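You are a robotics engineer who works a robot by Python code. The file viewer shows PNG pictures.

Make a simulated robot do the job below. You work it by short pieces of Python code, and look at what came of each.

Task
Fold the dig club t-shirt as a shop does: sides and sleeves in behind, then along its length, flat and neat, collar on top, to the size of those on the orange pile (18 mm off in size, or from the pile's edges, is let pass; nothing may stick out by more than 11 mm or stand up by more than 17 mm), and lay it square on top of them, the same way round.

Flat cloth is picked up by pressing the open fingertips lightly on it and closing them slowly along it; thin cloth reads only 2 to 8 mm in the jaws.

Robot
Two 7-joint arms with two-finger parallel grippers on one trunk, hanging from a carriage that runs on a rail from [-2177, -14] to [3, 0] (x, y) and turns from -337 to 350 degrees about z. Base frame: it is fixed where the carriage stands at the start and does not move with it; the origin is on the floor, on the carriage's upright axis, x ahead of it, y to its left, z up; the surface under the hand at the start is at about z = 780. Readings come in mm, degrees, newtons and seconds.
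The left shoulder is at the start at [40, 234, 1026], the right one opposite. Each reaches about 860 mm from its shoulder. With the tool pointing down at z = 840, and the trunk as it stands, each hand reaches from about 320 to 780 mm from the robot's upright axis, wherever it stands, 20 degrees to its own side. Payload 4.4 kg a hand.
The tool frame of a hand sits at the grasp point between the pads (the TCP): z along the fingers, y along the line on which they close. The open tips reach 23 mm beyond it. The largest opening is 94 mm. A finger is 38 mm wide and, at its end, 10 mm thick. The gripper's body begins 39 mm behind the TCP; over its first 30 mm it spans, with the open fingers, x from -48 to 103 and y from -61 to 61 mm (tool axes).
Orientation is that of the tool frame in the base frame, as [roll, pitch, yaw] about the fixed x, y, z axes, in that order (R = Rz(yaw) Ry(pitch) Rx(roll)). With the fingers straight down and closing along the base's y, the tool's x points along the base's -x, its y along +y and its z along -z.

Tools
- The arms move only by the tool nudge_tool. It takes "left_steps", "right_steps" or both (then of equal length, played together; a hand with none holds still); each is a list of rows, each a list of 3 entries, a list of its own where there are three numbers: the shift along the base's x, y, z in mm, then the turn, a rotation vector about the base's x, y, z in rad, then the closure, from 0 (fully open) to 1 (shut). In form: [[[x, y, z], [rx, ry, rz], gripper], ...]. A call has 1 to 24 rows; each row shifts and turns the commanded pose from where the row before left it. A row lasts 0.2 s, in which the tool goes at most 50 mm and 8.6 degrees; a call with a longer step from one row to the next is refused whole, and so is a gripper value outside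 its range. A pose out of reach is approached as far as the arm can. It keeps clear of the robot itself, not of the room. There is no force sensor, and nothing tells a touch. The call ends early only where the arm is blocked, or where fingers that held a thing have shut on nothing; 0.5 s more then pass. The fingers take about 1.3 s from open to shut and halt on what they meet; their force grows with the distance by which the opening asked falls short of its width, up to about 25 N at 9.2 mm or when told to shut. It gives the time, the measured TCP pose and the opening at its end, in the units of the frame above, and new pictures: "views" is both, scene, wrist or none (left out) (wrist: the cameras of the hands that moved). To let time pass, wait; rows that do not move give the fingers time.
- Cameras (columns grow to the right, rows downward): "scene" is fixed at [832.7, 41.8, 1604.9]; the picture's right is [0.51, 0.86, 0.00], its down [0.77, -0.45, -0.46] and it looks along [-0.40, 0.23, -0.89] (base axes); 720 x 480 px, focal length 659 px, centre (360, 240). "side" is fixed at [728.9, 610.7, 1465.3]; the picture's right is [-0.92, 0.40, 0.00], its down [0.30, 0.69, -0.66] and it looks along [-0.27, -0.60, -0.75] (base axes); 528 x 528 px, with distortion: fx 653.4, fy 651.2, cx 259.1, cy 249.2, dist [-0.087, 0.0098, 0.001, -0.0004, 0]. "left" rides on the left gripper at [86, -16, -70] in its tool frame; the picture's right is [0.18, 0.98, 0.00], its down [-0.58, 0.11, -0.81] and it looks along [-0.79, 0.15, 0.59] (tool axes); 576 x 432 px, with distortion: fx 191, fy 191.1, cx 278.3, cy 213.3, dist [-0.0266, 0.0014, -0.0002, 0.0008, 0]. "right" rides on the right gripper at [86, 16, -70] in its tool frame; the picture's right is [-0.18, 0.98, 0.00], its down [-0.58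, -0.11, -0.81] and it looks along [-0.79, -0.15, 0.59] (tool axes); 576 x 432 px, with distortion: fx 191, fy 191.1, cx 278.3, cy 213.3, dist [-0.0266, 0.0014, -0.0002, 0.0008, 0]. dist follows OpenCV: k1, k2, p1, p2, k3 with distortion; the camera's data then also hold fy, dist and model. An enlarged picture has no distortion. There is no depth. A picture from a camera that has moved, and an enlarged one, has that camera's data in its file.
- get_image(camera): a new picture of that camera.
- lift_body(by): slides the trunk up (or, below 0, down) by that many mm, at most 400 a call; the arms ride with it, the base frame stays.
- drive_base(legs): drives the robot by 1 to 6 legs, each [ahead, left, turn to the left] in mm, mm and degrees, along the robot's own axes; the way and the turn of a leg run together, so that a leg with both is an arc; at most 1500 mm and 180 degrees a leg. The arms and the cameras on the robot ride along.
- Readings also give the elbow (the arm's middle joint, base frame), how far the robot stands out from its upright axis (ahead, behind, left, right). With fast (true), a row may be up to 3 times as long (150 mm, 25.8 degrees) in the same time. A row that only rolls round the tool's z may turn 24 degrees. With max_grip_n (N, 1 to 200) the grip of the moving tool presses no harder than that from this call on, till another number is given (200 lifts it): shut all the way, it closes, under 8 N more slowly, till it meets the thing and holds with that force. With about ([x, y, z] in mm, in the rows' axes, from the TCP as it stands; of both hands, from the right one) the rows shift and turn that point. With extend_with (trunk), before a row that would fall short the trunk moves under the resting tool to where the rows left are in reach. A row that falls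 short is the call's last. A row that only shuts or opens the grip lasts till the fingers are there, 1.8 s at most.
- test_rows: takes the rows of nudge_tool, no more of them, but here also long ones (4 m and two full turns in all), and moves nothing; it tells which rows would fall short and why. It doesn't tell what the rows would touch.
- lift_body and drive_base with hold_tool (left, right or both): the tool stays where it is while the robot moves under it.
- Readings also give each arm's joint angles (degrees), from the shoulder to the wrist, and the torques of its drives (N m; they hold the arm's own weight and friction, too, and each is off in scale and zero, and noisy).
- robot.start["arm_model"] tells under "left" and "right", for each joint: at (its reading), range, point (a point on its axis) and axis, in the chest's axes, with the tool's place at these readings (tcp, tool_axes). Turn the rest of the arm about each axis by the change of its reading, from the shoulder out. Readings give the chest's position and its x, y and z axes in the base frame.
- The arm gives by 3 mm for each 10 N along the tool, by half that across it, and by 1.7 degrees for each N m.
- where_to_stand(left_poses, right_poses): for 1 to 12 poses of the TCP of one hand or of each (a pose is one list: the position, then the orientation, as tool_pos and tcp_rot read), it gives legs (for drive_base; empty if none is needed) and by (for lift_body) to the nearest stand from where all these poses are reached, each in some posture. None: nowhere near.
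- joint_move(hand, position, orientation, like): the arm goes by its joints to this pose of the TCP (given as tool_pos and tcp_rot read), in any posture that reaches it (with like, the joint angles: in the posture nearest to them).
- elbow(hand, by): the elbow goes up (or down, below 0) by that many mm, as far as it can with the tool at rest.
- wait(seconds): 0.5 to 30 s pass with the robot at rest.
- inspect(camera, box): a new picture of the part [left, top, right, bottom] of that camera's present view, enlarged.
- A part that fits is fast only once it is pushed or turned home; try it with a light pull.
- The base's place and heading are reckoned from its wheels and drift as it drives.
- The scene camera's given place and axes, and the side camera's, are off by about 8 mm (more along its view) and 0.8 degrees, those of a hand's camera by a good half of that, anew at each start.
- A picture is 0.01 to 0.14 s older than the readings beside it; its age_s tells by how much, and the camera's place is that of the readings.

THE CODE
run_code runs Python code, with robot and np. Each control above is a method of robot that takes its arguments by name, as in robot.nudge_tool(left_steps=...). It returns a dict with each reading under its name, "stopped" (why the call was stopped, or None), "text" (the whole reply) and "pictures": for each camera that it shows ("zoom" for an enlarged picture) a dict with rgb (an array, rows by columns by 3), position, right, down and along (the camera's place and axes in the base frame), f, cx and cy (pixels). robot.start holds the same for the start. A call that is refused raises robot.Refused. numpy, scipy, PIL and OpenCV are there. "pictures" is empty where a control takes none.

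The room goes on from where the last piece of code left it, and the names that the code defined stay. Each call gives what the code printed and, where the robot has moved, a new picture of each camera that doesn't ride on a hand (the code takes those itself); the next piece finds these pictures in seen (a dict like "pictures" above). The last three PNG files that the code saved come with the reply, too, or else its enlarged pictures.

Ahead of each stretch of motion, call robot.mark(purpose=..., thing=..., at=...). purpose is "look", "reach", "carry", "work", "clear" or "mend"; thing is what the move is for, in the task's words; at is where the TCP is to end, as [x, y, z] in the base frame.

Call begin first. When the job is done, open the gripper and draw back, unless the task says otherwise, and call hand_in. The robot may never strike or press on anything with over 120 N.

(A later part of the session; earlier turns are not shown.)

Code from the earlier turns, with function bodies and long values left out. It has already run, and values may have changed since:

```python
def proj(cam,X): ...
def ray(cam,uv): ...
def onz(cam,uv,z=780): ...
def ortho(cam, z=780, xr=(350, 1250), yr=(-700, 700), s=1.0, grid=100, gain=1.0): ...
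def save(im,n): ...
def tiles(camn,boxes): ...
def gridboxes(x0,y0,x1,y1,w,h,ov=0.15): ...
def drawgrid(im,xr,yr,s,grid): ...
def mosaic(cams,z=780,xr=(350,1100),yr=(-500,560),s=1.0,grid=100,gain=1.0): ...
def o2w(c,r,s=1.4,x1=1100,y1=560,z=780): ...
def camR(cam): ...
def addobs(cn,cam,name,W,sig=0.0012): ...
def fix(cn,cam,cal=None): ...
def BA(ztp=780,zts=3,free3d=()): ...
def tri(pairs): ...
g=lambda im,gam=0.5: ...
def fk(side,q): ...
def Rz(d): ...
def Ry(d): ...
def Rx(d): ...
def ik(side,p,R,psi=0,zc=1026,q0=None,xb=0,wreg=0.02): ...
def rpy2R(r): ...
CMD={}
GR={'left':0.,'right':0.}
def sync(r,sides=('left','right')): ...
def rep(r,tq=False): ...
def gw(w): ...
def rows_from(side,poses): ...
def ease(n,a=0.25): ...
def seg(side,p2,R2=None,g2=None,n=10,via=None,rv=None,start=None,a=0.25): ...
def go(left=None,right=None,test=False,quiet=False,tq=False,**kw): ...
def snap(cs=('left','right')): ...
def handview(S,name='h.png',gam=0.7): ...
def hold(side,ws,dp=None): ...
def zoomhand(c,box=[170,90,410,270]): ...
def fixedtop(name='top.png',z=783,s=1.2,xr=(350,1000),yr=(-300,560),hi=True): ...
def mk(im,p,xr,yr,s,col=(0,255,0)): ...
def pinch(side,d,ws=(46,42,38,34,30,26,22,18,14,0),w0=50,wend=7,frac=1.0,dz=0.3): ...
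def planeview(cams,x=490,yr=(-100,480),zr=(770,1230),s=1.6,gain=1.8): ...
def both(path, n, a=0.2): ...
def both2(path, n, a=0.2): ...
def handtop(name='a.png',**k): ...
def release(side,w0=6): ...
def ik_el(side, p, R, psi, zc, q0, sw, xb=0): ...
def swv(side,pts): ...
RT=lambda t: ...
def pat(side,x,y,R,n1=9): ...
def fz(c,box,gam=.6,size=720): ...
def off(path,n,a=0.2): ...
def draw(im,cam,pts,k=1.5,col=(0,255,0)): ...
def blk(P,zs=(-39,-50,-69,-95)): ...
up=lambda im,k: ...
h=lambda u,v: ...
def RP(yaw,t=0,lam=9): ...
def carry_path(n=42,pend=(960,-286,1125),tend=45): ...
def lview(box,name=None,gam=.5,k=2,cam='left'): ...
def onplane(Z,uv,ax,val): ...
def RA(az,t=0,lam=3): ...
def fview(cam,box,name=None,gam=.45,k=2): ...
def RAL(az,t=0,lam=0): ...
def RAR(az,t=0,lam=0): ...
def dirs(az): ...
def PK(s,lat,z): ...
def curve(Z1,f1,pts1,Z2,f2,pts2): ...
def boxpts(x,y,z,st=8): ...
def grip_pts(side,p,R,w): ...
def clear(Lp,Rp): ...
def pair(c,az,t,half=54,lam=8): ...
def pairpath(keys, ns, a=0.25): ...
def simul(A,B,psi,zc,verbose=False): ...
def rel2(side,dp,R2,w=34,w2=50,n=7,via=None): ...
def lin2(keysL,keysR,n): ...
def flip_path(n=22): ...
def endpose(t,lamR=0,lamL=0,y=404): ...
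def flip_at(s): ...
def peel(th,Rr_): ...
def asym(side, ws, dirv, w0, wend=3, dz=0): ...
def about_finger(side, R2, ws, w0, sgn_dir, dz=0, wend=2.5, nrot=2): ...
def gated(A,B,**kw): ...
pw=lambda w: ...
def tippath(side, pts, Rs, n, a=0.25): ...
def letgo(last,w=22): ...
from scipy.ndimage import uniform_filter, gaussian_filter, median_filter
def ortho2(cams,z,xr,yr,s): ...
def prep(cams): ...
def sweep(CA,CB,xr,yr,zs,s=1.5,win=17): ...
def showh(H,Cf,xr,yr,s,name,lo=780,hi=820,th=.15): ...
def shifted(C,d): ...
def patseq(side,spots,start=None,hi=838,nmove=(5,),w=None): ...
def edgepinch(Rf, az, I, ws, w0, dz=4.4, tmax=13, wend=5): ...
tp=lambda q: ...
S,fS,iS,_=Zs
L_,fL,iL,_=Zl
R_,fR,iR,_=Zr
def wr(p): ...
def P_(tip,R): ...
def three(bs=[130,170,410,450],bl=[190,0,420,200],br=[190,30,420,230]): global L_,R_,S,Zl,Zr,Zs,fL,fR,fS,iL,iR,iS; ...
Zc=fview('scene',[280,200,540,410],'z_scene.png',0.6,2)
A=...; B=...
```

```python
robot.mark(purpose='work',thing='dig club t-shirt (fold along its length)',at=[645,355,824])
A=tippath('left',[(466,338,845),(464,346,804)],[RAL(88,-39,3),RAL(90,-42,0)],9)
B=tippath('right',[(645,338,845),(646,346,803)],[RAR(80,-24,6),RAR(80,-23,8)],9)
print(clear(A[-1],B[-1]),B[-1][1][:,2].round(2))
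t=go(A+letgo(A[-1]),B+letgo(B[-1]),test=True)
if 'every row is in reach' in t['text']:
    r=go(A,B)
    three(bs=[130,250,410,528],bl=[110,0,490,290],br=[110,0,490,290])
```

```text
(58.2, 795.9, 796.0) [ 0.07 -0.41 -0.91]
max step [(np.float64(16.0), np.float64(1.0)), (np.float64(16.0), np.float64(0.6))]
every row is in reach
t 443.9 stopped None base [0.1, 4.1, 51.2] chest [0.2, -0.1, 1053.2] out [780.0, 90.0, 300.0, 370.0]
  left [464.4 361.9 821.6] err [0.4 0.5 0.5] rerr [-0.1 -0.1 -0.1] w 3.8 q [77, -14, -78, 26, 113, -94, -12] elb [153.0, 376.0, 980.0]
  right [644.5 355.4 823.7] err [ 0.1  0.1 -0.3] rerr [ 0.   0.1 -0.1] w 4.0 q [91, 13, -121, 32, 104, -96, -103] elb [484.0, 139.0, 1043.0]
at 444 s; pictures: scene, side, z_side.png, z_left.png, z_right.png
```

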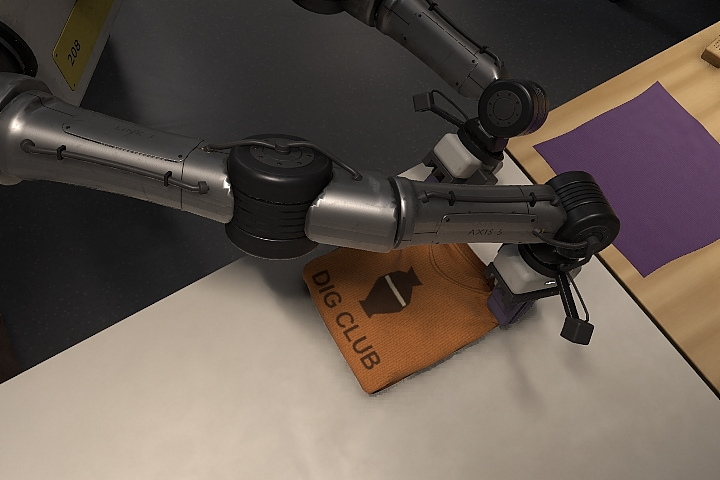

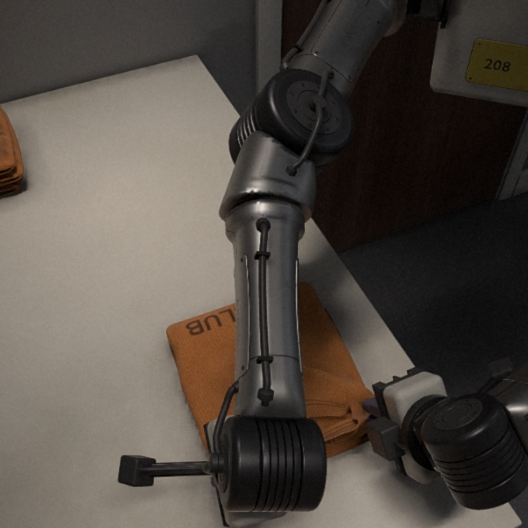

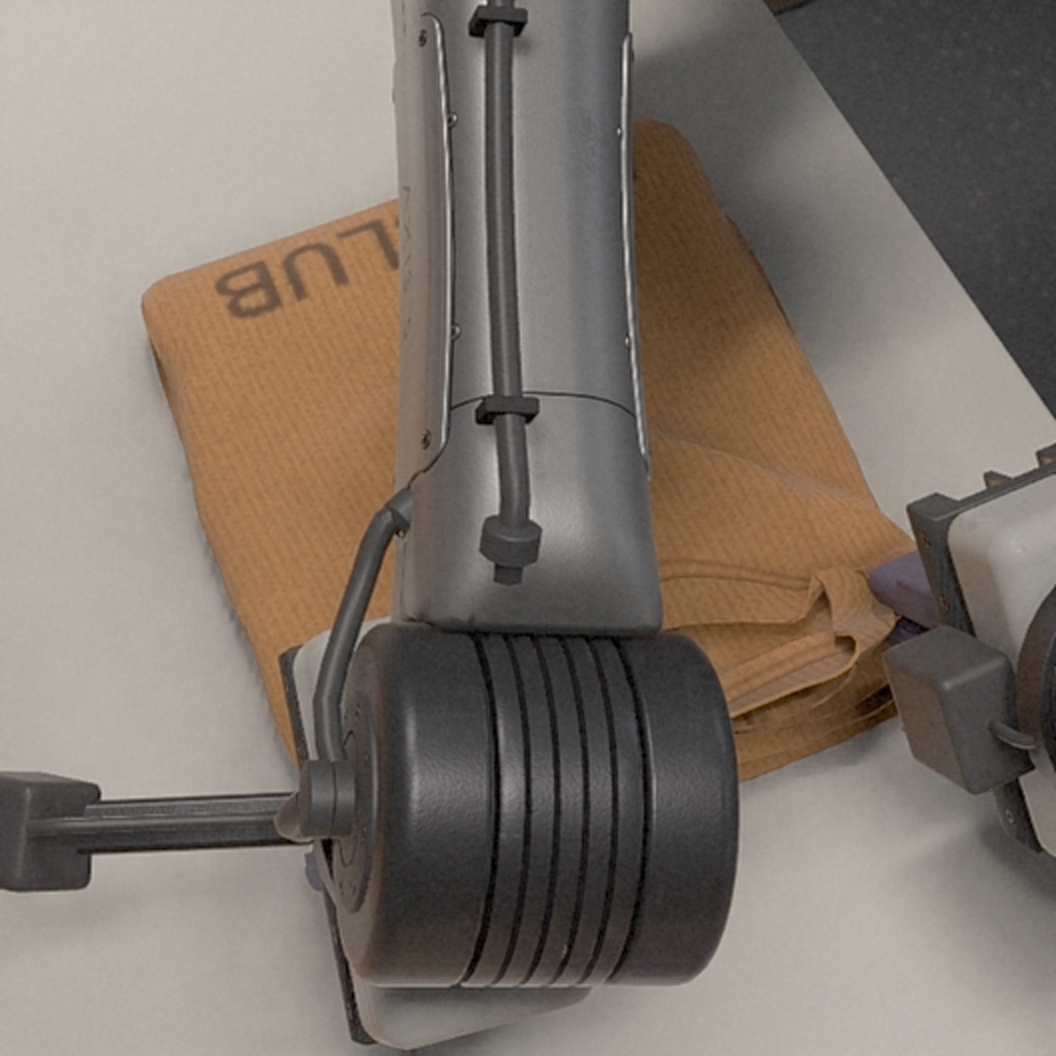

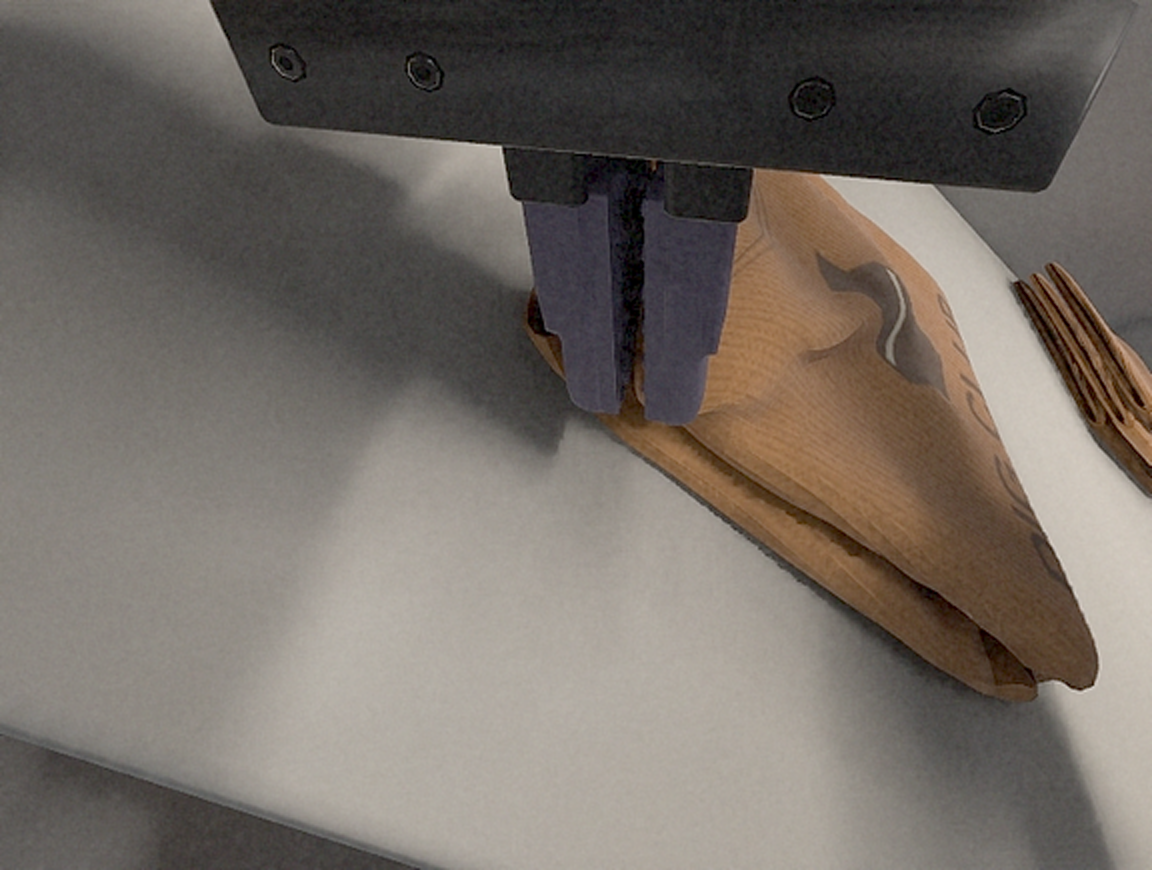

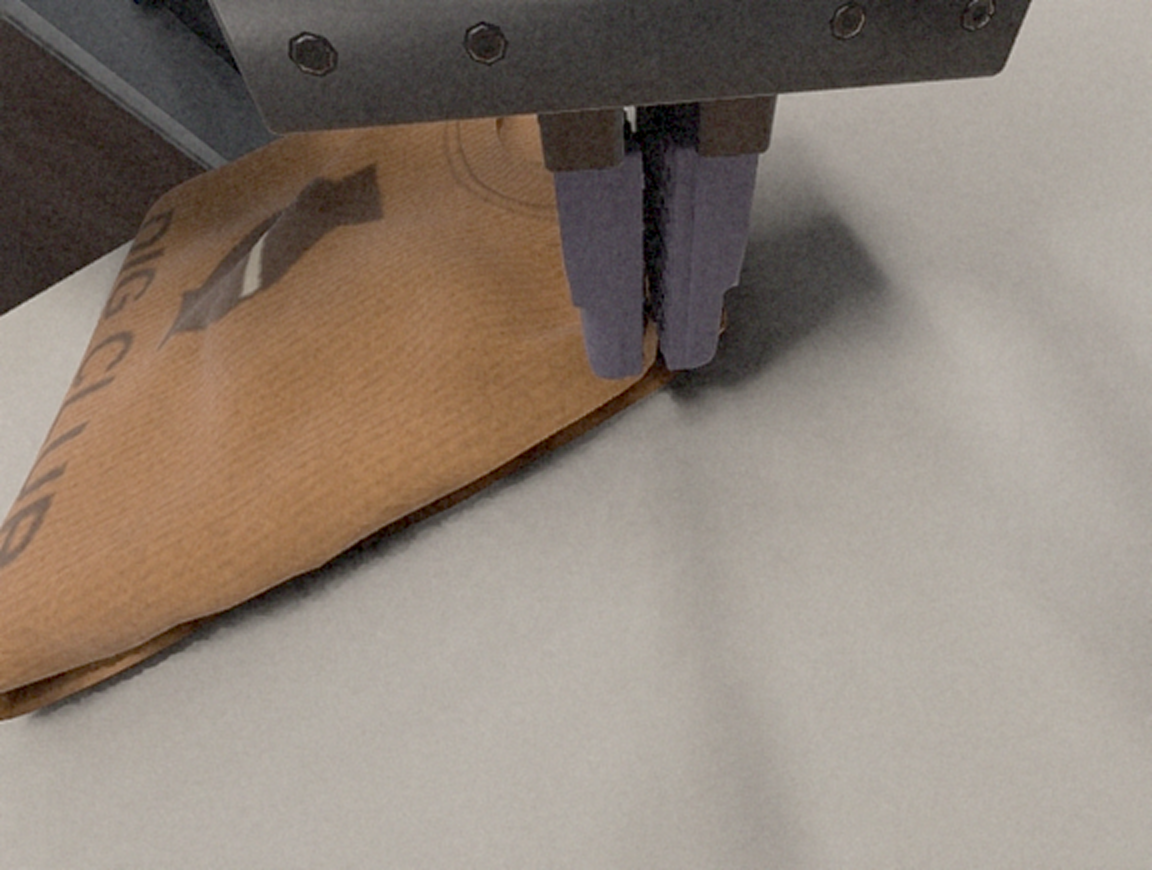

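```python
Zc=fview('scene',[280,200,540,410],'z_scene.png',0.6,2); C_,fC,iC,_=Zc
Zs2=fview('side',[290,360,410,470],'z_side2.png',0.6,2)
print('near fold',tri([(S,fS(680,128)),(L_,fL(1092,686))]),onz(L_,fL(1097,660),800))
for uv in [(145,295),(200,265),(390,203),(650,121)]: print(onz(S,fS(*uv),805).round(),onz(S,fS(*uv),815).round())
```

```text
near fold (array([458.00278607, 164.79315163, 811.12417164]), [0.3, 0.3]) [[482.13661235 113.80738272 800.        ]]
[[648. 152. 805.]] [[649. 159. 815.]]
[[627. 148. 805.]] [[629. 155. 815.]]
[[560. 150. 805.]] [[562. 157. 815.]]
[[463. 153. 805.]] [[467. 160. 815.]]
at 444 s; pictures: z_scene.png, z_side2.png
```

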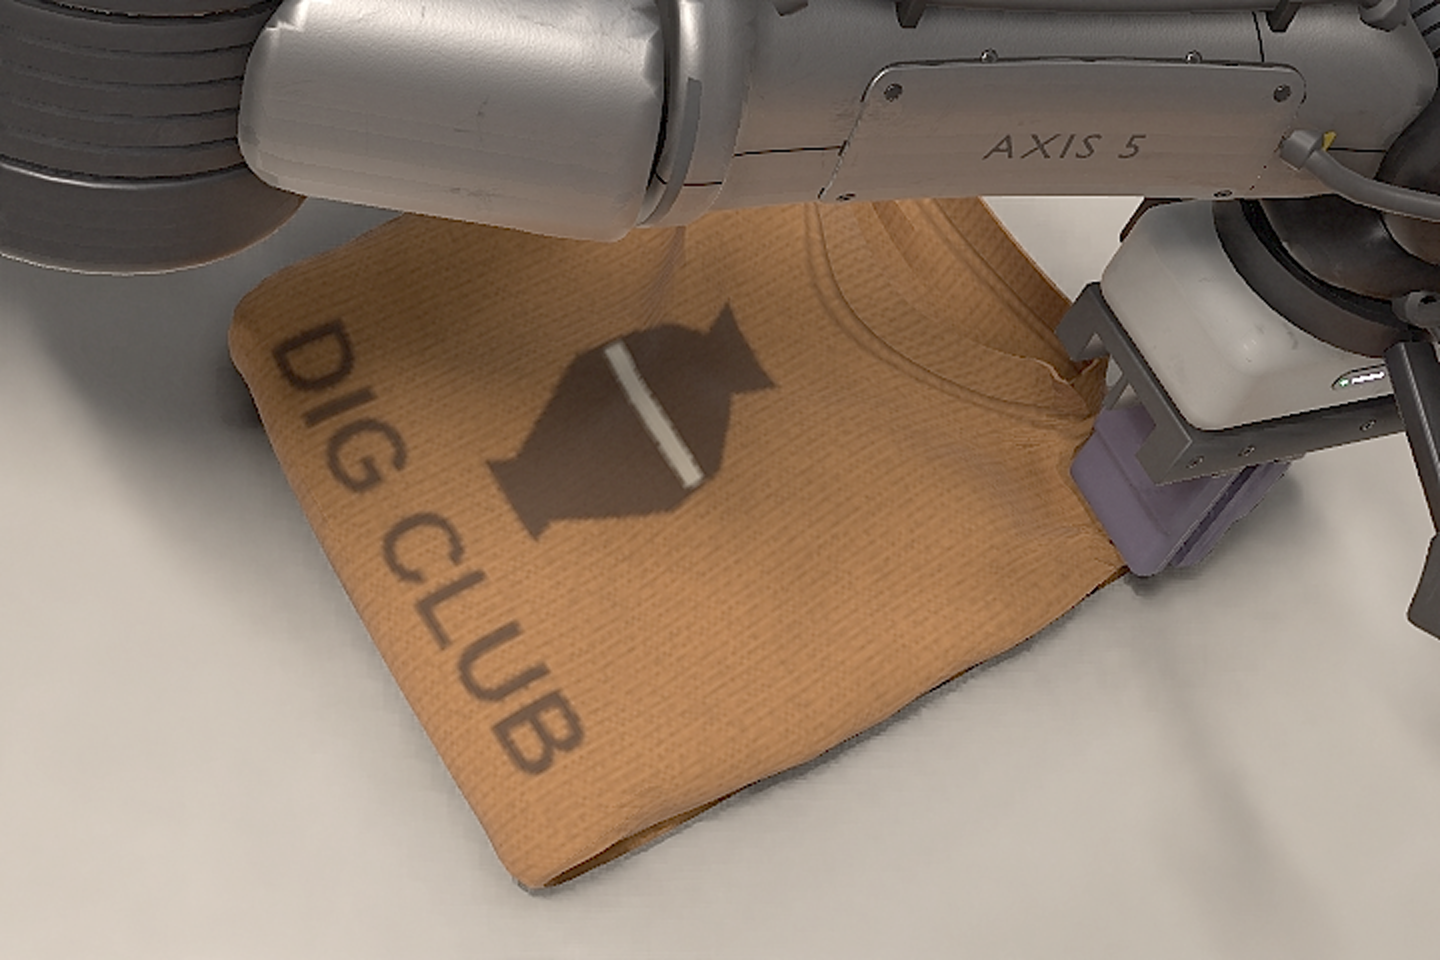

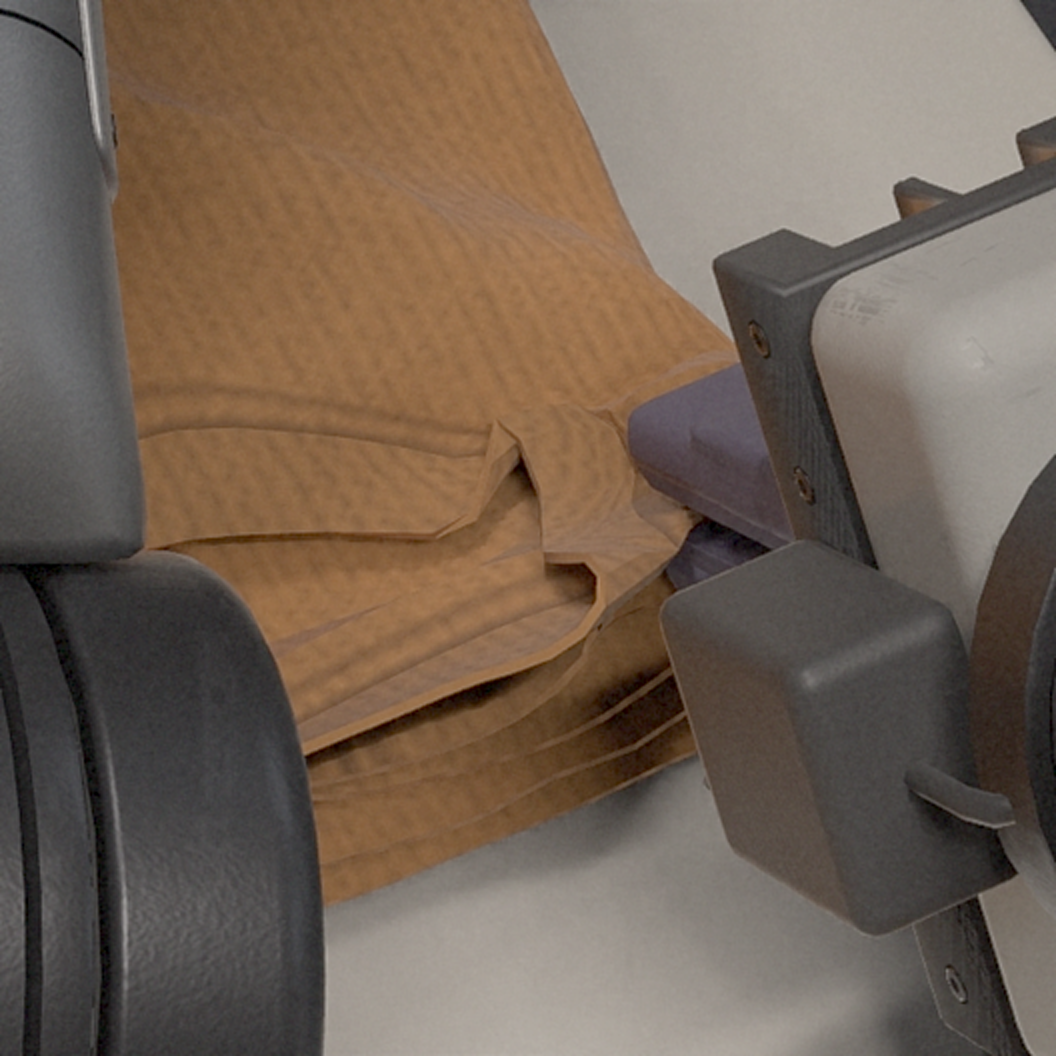

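```python
robot.mark(purpose='clear',thing='dig club t-shirt',at=[715,30,900])
A0=letgo((*CMD['left'],GR['left']),24); B0=letgo((*CMD['right'],GR['right']),24)
A1=seg('left',[405,345,900],RAL(90,-12,0),gw(24),n=14,start=A0[-1],via=[450,400,890],a=.3)
B1=seg('right',[715,30,900],RAR(60,0,8),gw(24),n=14,start=B0[-1],via=[660,370,960],a=.3)
print(np.array([b[0] for b in B0+B1]).round())
A=A0+A1;B=B0+B1
print([clear(a,b)[0] for a,b in zip(A,B)])
r=gated(A,B)
```

```text
[[644. 355. 824.]
 [643. 348. 827.]
 [642. 349. 835.]
 [641. 356. 850.]
 [642. 356. 855.]
 [644. 356. 865.]
 [647. 353. 877.]
 [652. 344. 891.]
 [657. 329. 903.]
 [663. 308. 912.]
 [669. 281. 917.]
 [676. 249. 921.]
 [684. 211. 921.]
 [692. 166. 918.]
 [700. 117. 913.]
 [707.  76. 908.]
 [712.  46. 903.]
 [715.  30. 900.]]
[58.2, 56.9, 56.7, 57.3, 59.4, 64.0, 71.8, 83.6, 98.0, 115.1, 135.7, 160.5, 188.6, 217.8, 252.2, 282.1, 304.3, 316.6]
max step [(np.float64(16.0), np.float64(2.7)), (np.float64(50.2), np.float64(2.8))]
every row is in reach
Traceback (most recent call last):
  File "code224", line 9, in <module>
    r=gated(A,B)
  File "code166", line 4, in gated
    return go(A,B,**kw)
  File "code9", line 37, in go
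    r=robot.nudge_tool(**a,**kw)
Refused: row 15 steps farther than a row can; nothing moved
at 444 s; pictures: scene, side
```

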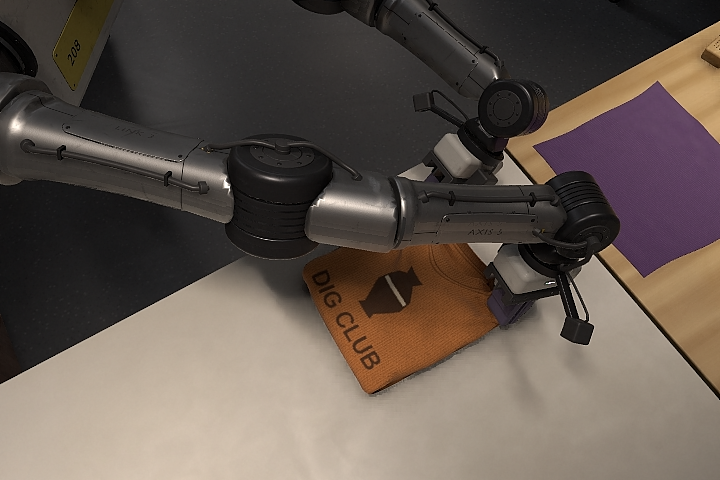

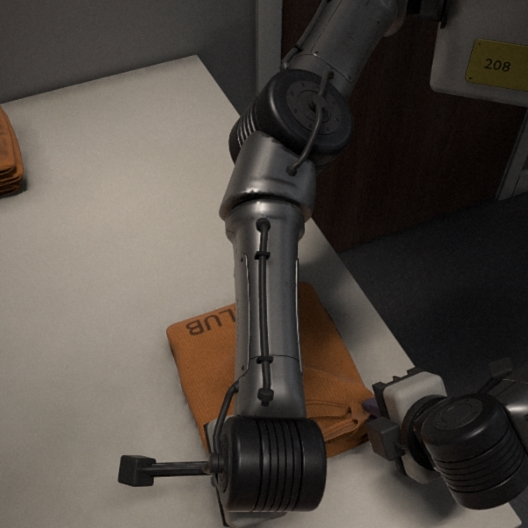

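```python
A1=seg('left',[405,345,900],RAL(90,-12,0),gw(24),n=16,start=A0[-1],via=[450,410,890],a=.3)
B1=seg('right',[715,30,900],RAR(60,0,8),gw(24),n=16,start=B0[-1],via=[660,380,965],a=.3)
r=gated(A0+A1,B0+B1)
Zc=fview('scene',[280,180,550,410],'z_scene.png',0.6,2); C_,fC,iC,_=Zc
Zs=fview('side',[150,260,410,520],'z_side.png',0.6,2); S,fS,iS,_=Zs
Zl=lview([110,0,490,290],'z_left.png',0.6,2,'left'); L_,fL,iL,_=Zl
```

```text
max step [(np.float64(16.0), np.float64(2.4)), (np.float64(43.5), np.float64(2.4))]
every row is in reach
t 448.7 stopped None base [0.1, 4.1, 51.2] chest [-0.0, -0.3, 1052.8] out [600.0, 90.0, 300.0, 660.0]
  left [405.6 344.9 900.7] err [ 0.6 -0.1  0.7] rerr [0.  0.  0.2] w 24.0 q [89, 2, -87, 74, 99, -88, 20] elb [89.0, 461.0, 1047.0]
  right [714.5  30.2 900. ] err [-0.5  0.2  0. ] rerr [-0.2 -0.1  0.2] w 23.8 q [117, 76, -121, 97, 88, -86, -79] elb [556.0, -252.0, 1091.0]
at 449 s; pictures: scene, side, z_scene.png, z_side.png, z_left.png
```

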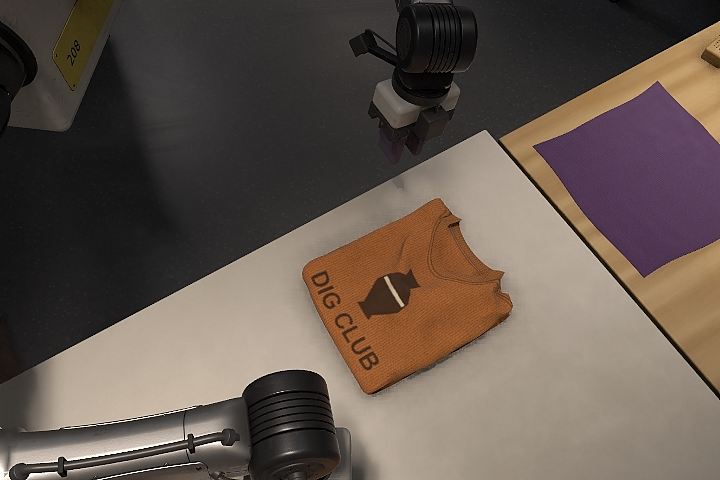

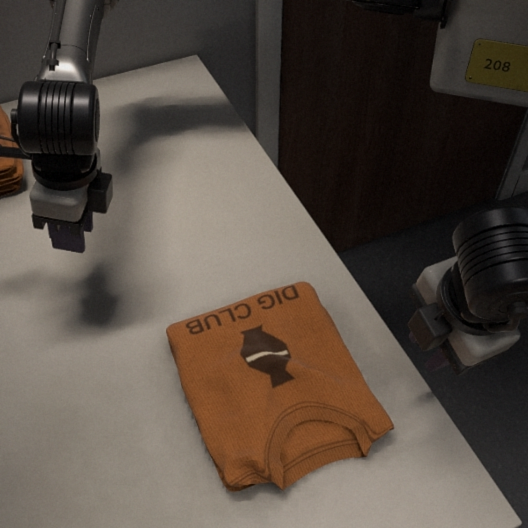

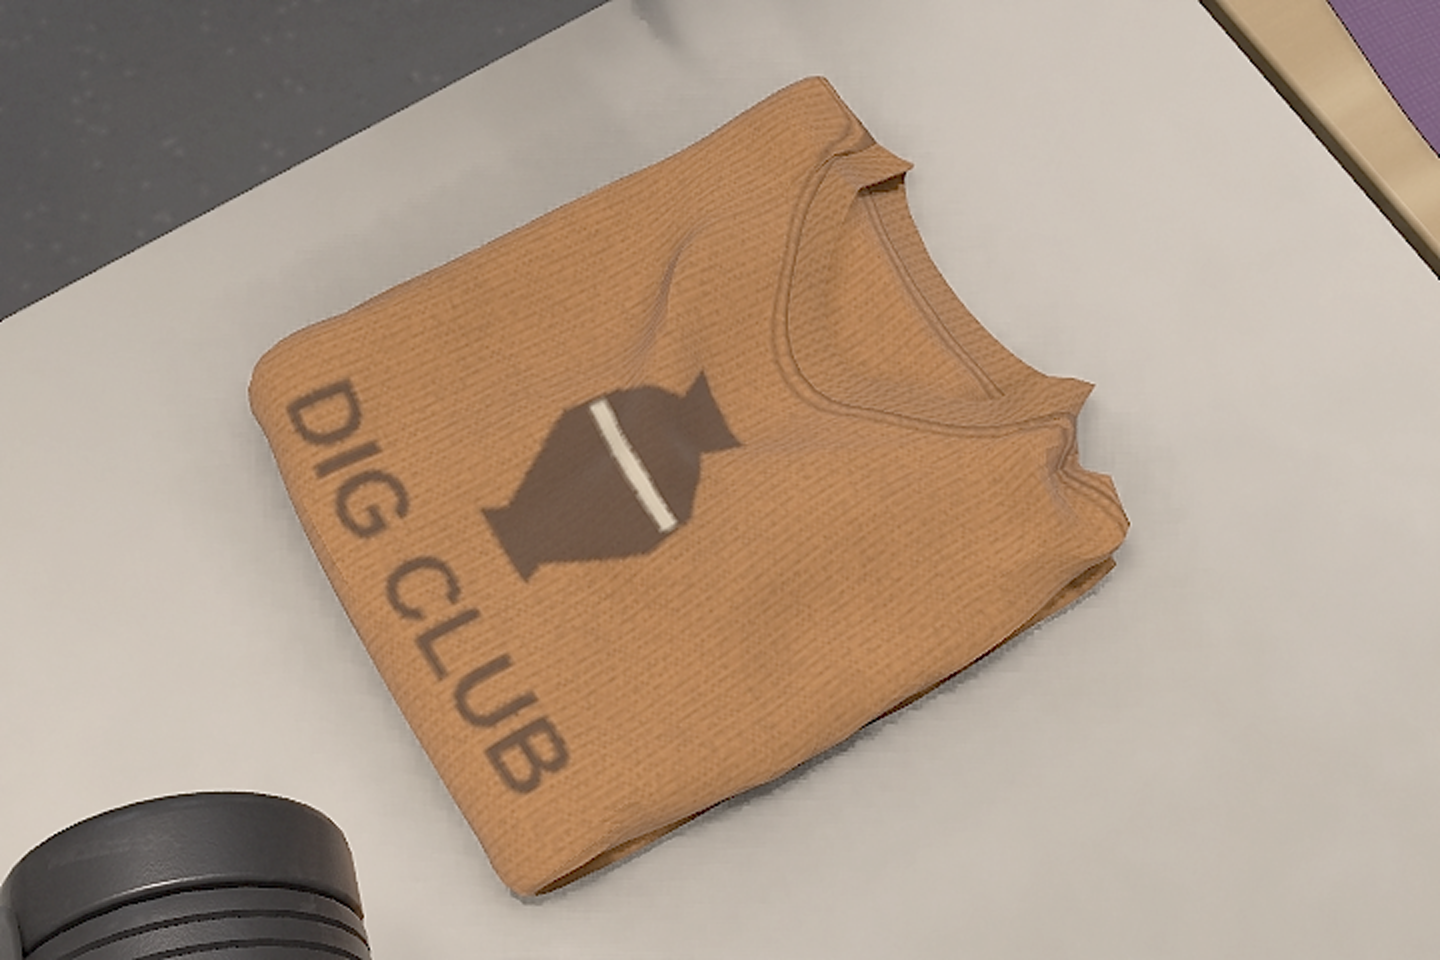

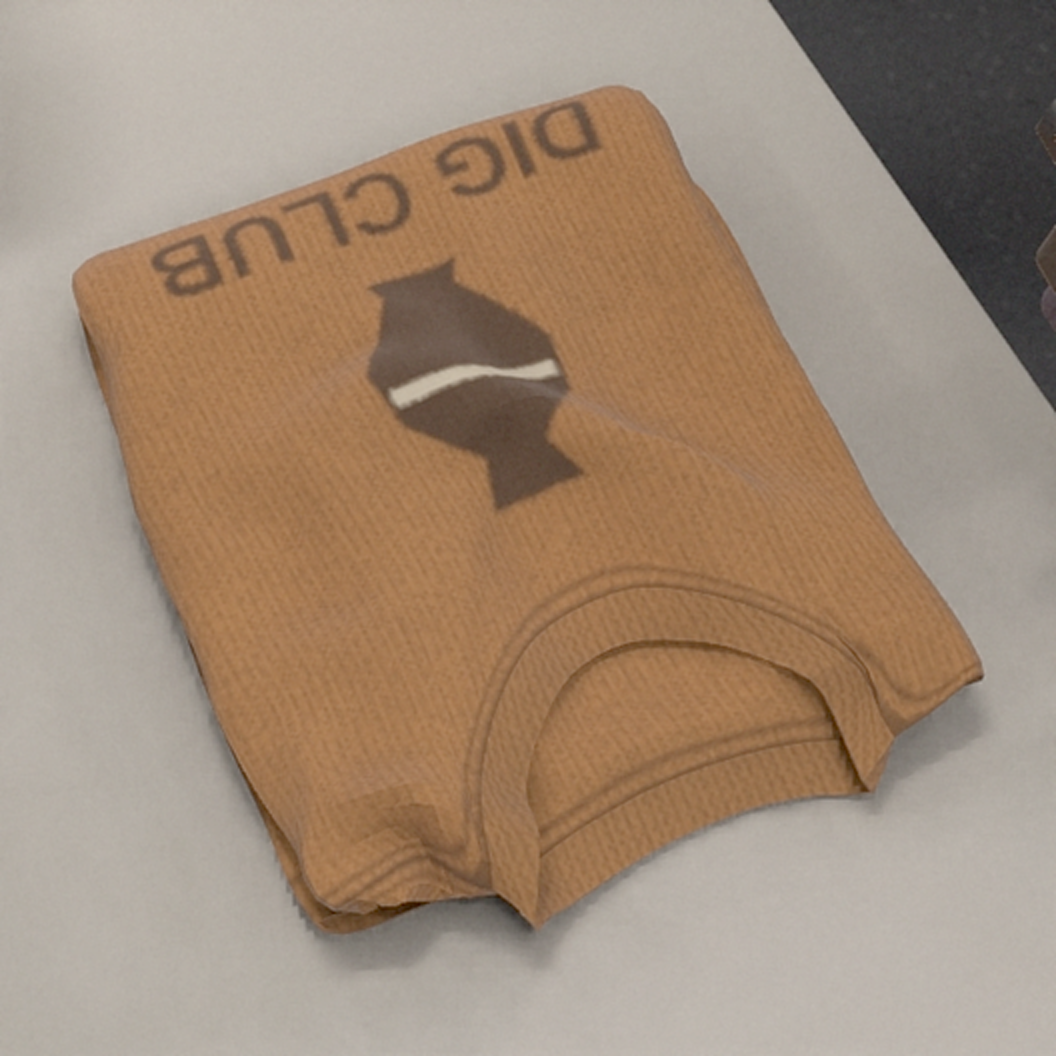

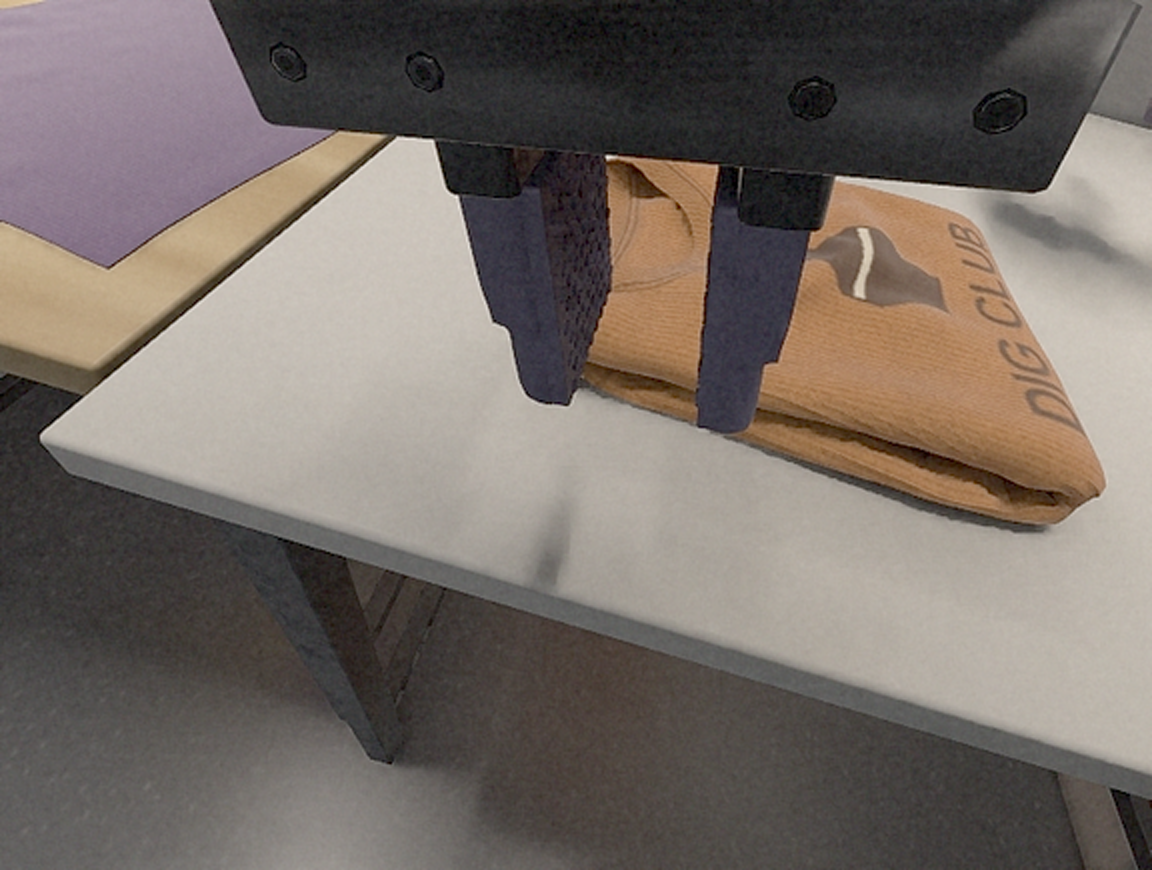

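```python
for nm,a,b in [('near neck',(912,166),(871,793)),('far neck',(1094,385),(538,926)),('near sh',(822,77),(982,672)),('far sh',(1128,527),(325,895)),('far hem',(1114,565),(325,930))]:
    X,e=tri([(C_,fC(*a)),(S,fS(*b))]); print(nm,X.round(),e)
```

```text
near neck [502. 389. 791.] [0.2, 0.2]
far neck [602. 388. 800.] [0.2, 0.2]
near sh [463. 376. 806.] [0.6, 0.6]
far sh [650. 363. 812.] [0.3, 0.3]
far hem [652. 362. 786.] [0.6, 0.6]
at 449 s; pictures: none, as the robot has not moved
```

```python
def hmap(bsc,bsd,xr,yr,off=0.35,name='h.png',lo=780,hi=820):
    CA=prep([fix('scene',k) for k in tiles('scene',gridboxes(*bsc,120,80))])
    CB=prep([fix('side',k) for k in tiles('side',gridboxes(*bsd,90,90))])
    H,Cf=sweep(CA,shifted(CB,[off,0,0]),xr,yr,np.arange(778,830,1.0),1.5,17)
    showh(H,Cf,xr,yr,1.5,name,lo,hi,.15)
    return H,Cf,CA,CB
xr,yr=(430,680),(120,420)
H,Cf,CA,CB=hmap((295,190,520,400),(160,275,400,495),xr,yr)
Hm=median_filter(H,7); m=Cf>.25
print(np.percentile(Hm[m&(Hm>785)],[5,25,50,75,95,99]))
```

```text
[790. 804. 809. 812. 818. 821.]
at 449 s; pictures: h.png
```

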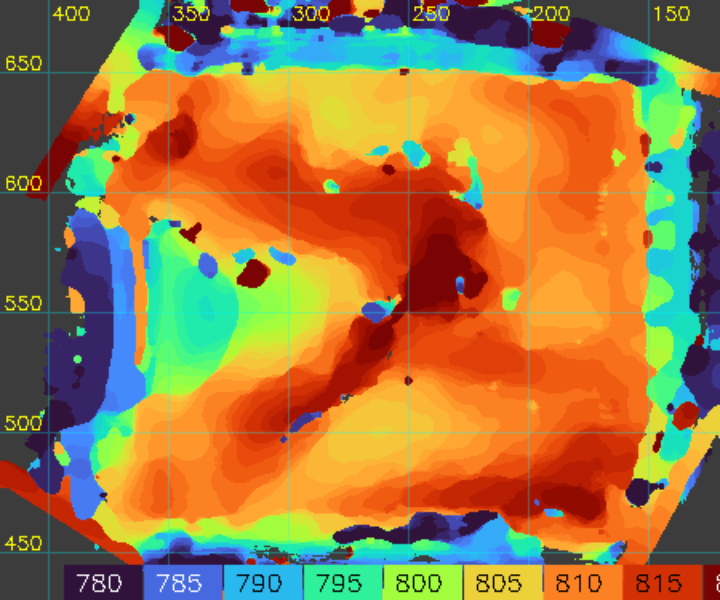

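```python
def pat1(side,st,x,y,z,R,w,n=4,hi=852):
    m=seg(side,[x,y,hi],R,gw(w),n=n,start=st,via=[(x+st[0][0])/2,(y+st[0][1])/2,max(hi+10,(st[0][2]+hi)/2+5)],a=.3)
    return m+[(np.array([x,y,zz],float),R,gw(w)) for zz in (z+24,z+8,z,z,z+14,hi-3)]
def stay(st,n): return [st]*n
sL=(*CMD['left'],GR['left']); sR=(*CMD['right'],GR['right'])
a1=pat1('left',sL,474,243,810,RAL(90,0,3),50,n=11); b1=pat1('right',sR,622,330,810.5,RAR(72,0,0),34,n=11,hi=858)
a2=pat1('left',a1[-1],472,338,810,RAL(90,0,3),44,n=4); b2=pat1('right',b1[-1],598,268,811,RAR(75,0,0),34,n=4)
a3=pat1('left',a2[-1],520,288,810.5,RAL(128,0,0),48,n=6); b3=pat1('right',b2[-1],634,200,809.5,RAR(85,0,0),50,n=6)
for a,b in ((a1,b1),(a2,b2),(a3,b3)):
    print([clear(p,q)[0] for p,q in zip(a,b)])
    simul([a[-3]],[b[-3]],51.2,1053,True)
t=go(a1,b1,test=True)
```

```text
[303.2, 276.4, 237.7, 197.4, 153.9, 115.9, 85.5, 64.7, 57.9, 57.6, 59.7, 59.6, 59.6, 59.6, 59.6, 59.6, 59.7]
0 [474. 243. 810.] [ 84 -16 -97  62  86 -80  28] 0.0 [ 166.  366. 1014.] | [622. 330. 810.] [  93   34 -111   69  100  -73  -78] 0.0 [ 557.   22. 1061.]
[43.8, 26.0, 27.5, 32.5, 32.5, 32.5, 32.5, 32.5, 32.5, 32.5]
0 [472. 338. 810.] [ 84 -10 -96  57  87 -80  16] 0.0 [ 145.  398. 1014.] | [598. 268. 811.] [  97   44 -114   87   96  -71  -73] 0.0 [ 575.  -42. 1076.]
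[33.7, 30.4, 29.1, 25.1, 28.2, 27.3, 27.3, 27.3, 27.3, 27.3, 27.3, 27.3]
0 [520. 288. 810.] [ 81 -21 -90  43  82 -83  52] 13.3 [ 179.  336. 1000.] | [634. 200. 810.] [  99   54 -117   91   95  -70  -89] 0.0 [ 583. -105. 1078.]
max step [(np.float64(25.0), np.float64(1.4)), (np.float64(36.8), np.float64(1.7))]
every row is in reach
at 449 s; pictures: scene, side
```

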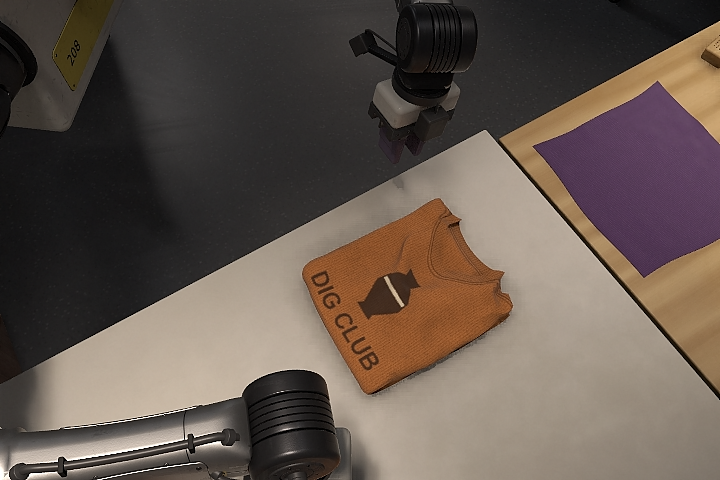

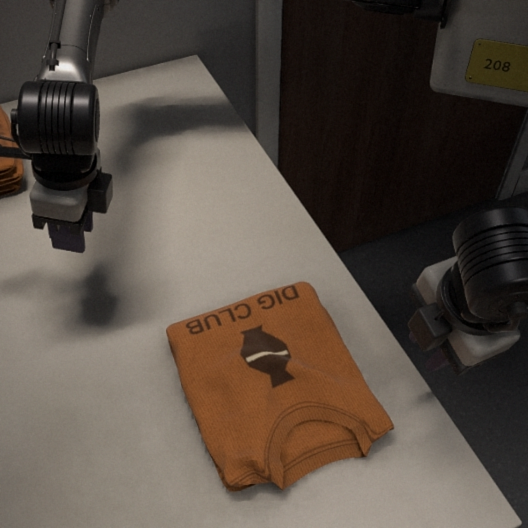

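```python
robot.mark(purpose='work',thing='dig club t-shirt (pat the creases flat)',at=[622,330,810.5])
r=gated(a1,b1)
Zl=lview([110,0,490,290],'z_left.png',0.6,2,'left')
Zr=lview([110,0,490,290],'z_right.png',0.6,2,'right')
```

```text
max step [(np.float64(25.0), np.float64(1.4)), (np.float64(36.8), np.float64(1.7))]
every row is in reach
t 452.5 stopped None base [0.2, 4.1, 51.2] chest [0.3, 0.2, 1053.4] out [700.0, 90.0, 300.0, 500.0]
  left [474.5 244.  849.5] err [0.5 1.  0.5] rerr [-0.2 -0.1 -0. ] w 49.0 q [88, -16, -95, 64, 89, -82, 28] elb [165.0, 371.0, 1038.0]
  right [621.9 330.8 855.4] err [-0.1  0.8  0.4] rerr [-0.1  0.1  0. ] w 33.9 q [99, 34, -113, 70, 103, -76, -78] elb [557.0, 19.0, 1090.0]
at 452 s; pictures: scene, side, z_left.png, z_right.png
```

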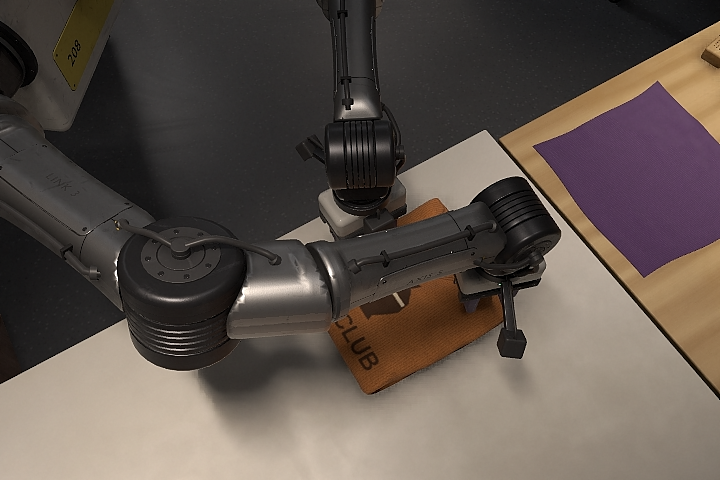

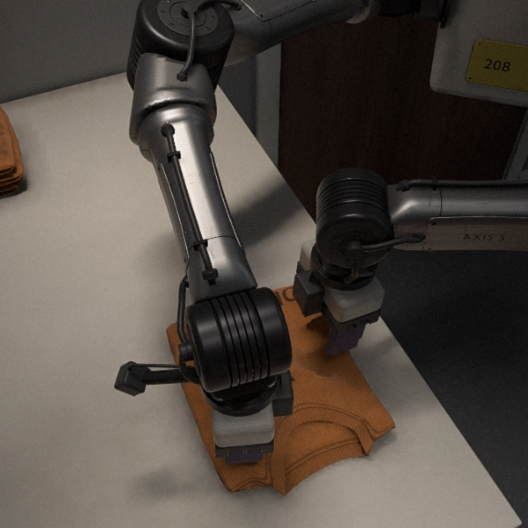

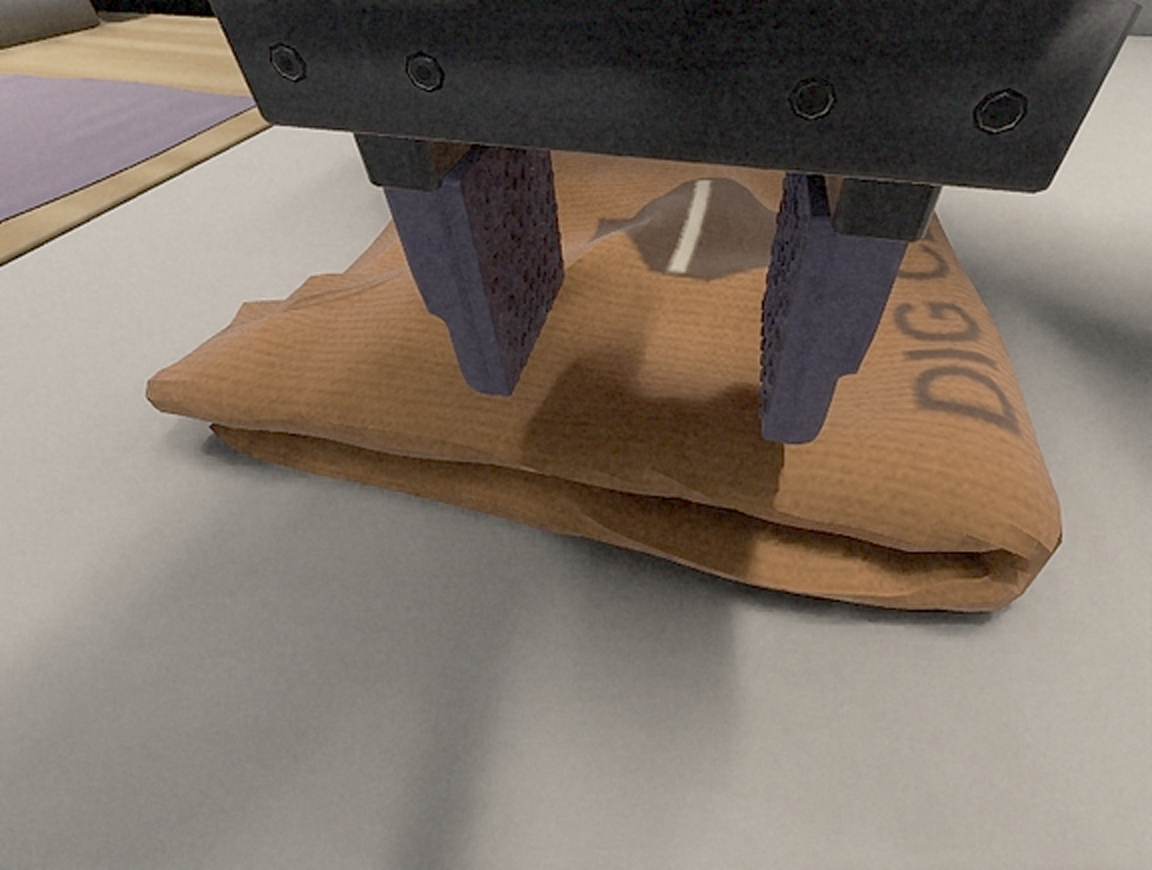

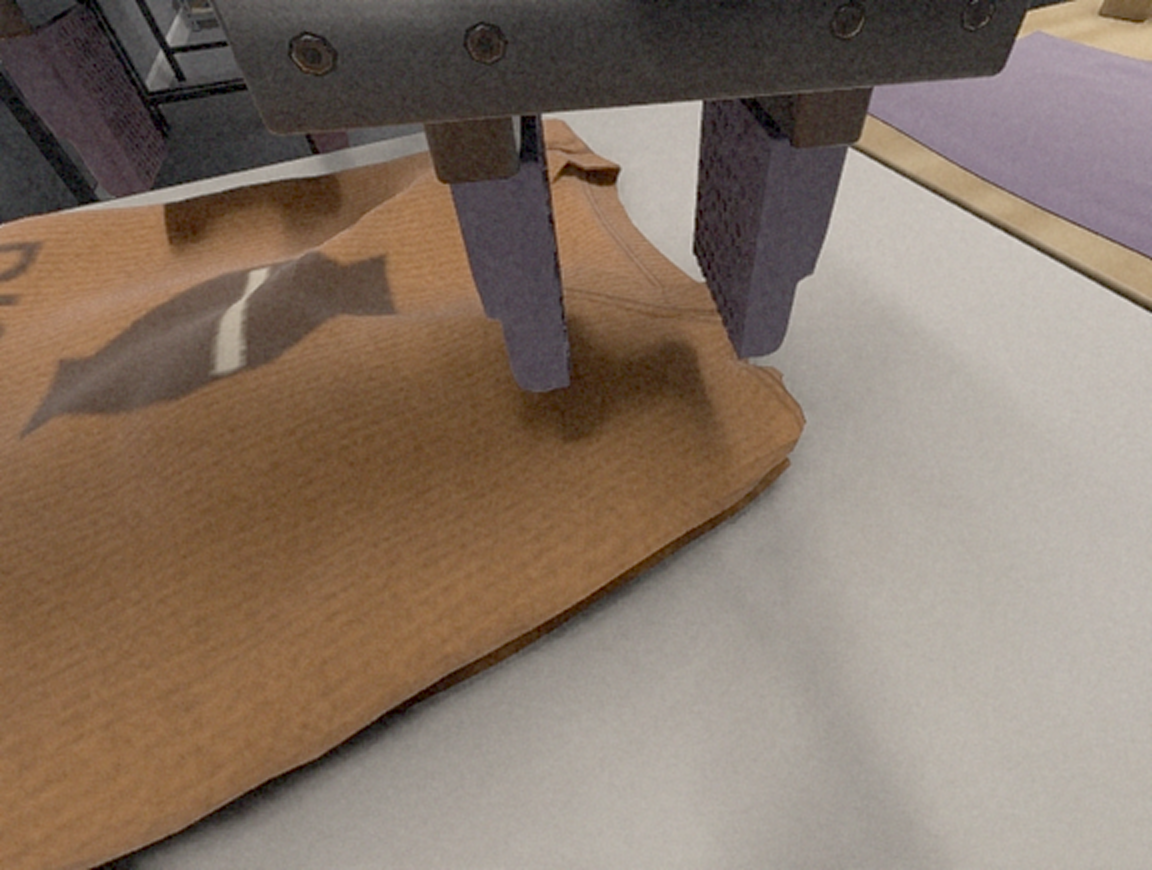

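```python
sL=(*CMD['left'],GR['left']); sR=(*CMD['right'],GR['right'])
a2=pat1('left',sL,472,338,810,RAL(90,0,3),44,n=5); b2=pat1('right',sR,600,272,811,RAR(75,0,0),30,n=5)
b3=pat1('right',b2[-1],568,236,811,RAR(78,0,0),22,n=5)
a3=seg('left',[352,372,905],RAL(80,-5,12),gw(44),n=8,start=a2[-1],via=[440,350,900],a=.3); a3+=stay(a3[-1],3)
print([clear(p,q)[0] for p,q in zip(a2+a3,b2+b3)])
robot.mark(purpose='work',thing='dig club t-shirt (pat the creases flat)',at=[568,236,811])
r=gated(a2+a3,b2+b3)
Zl=lview([110,0,490,290],'z_left.png',0.6,2,'left')
Zr=lview([110,0,490,290],'z_right.png',0.6,2,'right')
```

```text
[49.2, 32.3, 24.0, 27.5, 31.4, 31.3, 31.3, 31.3, 31.3, 31.3, 31.4, 36.6, 49.7, 65.4, 87.1, 107.2, 127.6, 145.7, 155.9, 155.9, 156.5, 160.5]
max step [(np.float64(25.0), np.float64(2.2)), (np.float64(24.0), np.float64(0.8))]
every row is in reach
t 457.3 stopped None base [0.1, 4.1, 51.2] chest [0.2, 0.1, 1052.1] out [600.0, 90.0, 370.0, 580.0]
  left [352.9 372.9 905.4] err [0.9 0.9 0.4] rerr [ 0.2 -0.1 -0. ] w 43.0 q [90, 16, -89, 94, 91, -79, 17] elb [17.0, 511.0, 1055.0]
  right [567.9 237.  849.2] err [-0.1  1.   0.2] rerr [-0.1 -0.2  0.1] w 22.2 q [104, 49, -117, 99, 97, -73, -70] elb [578.0, -76.0, 1103.0]
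at 457 s; pictures: scene, side, z_left.png, z_right.png
```

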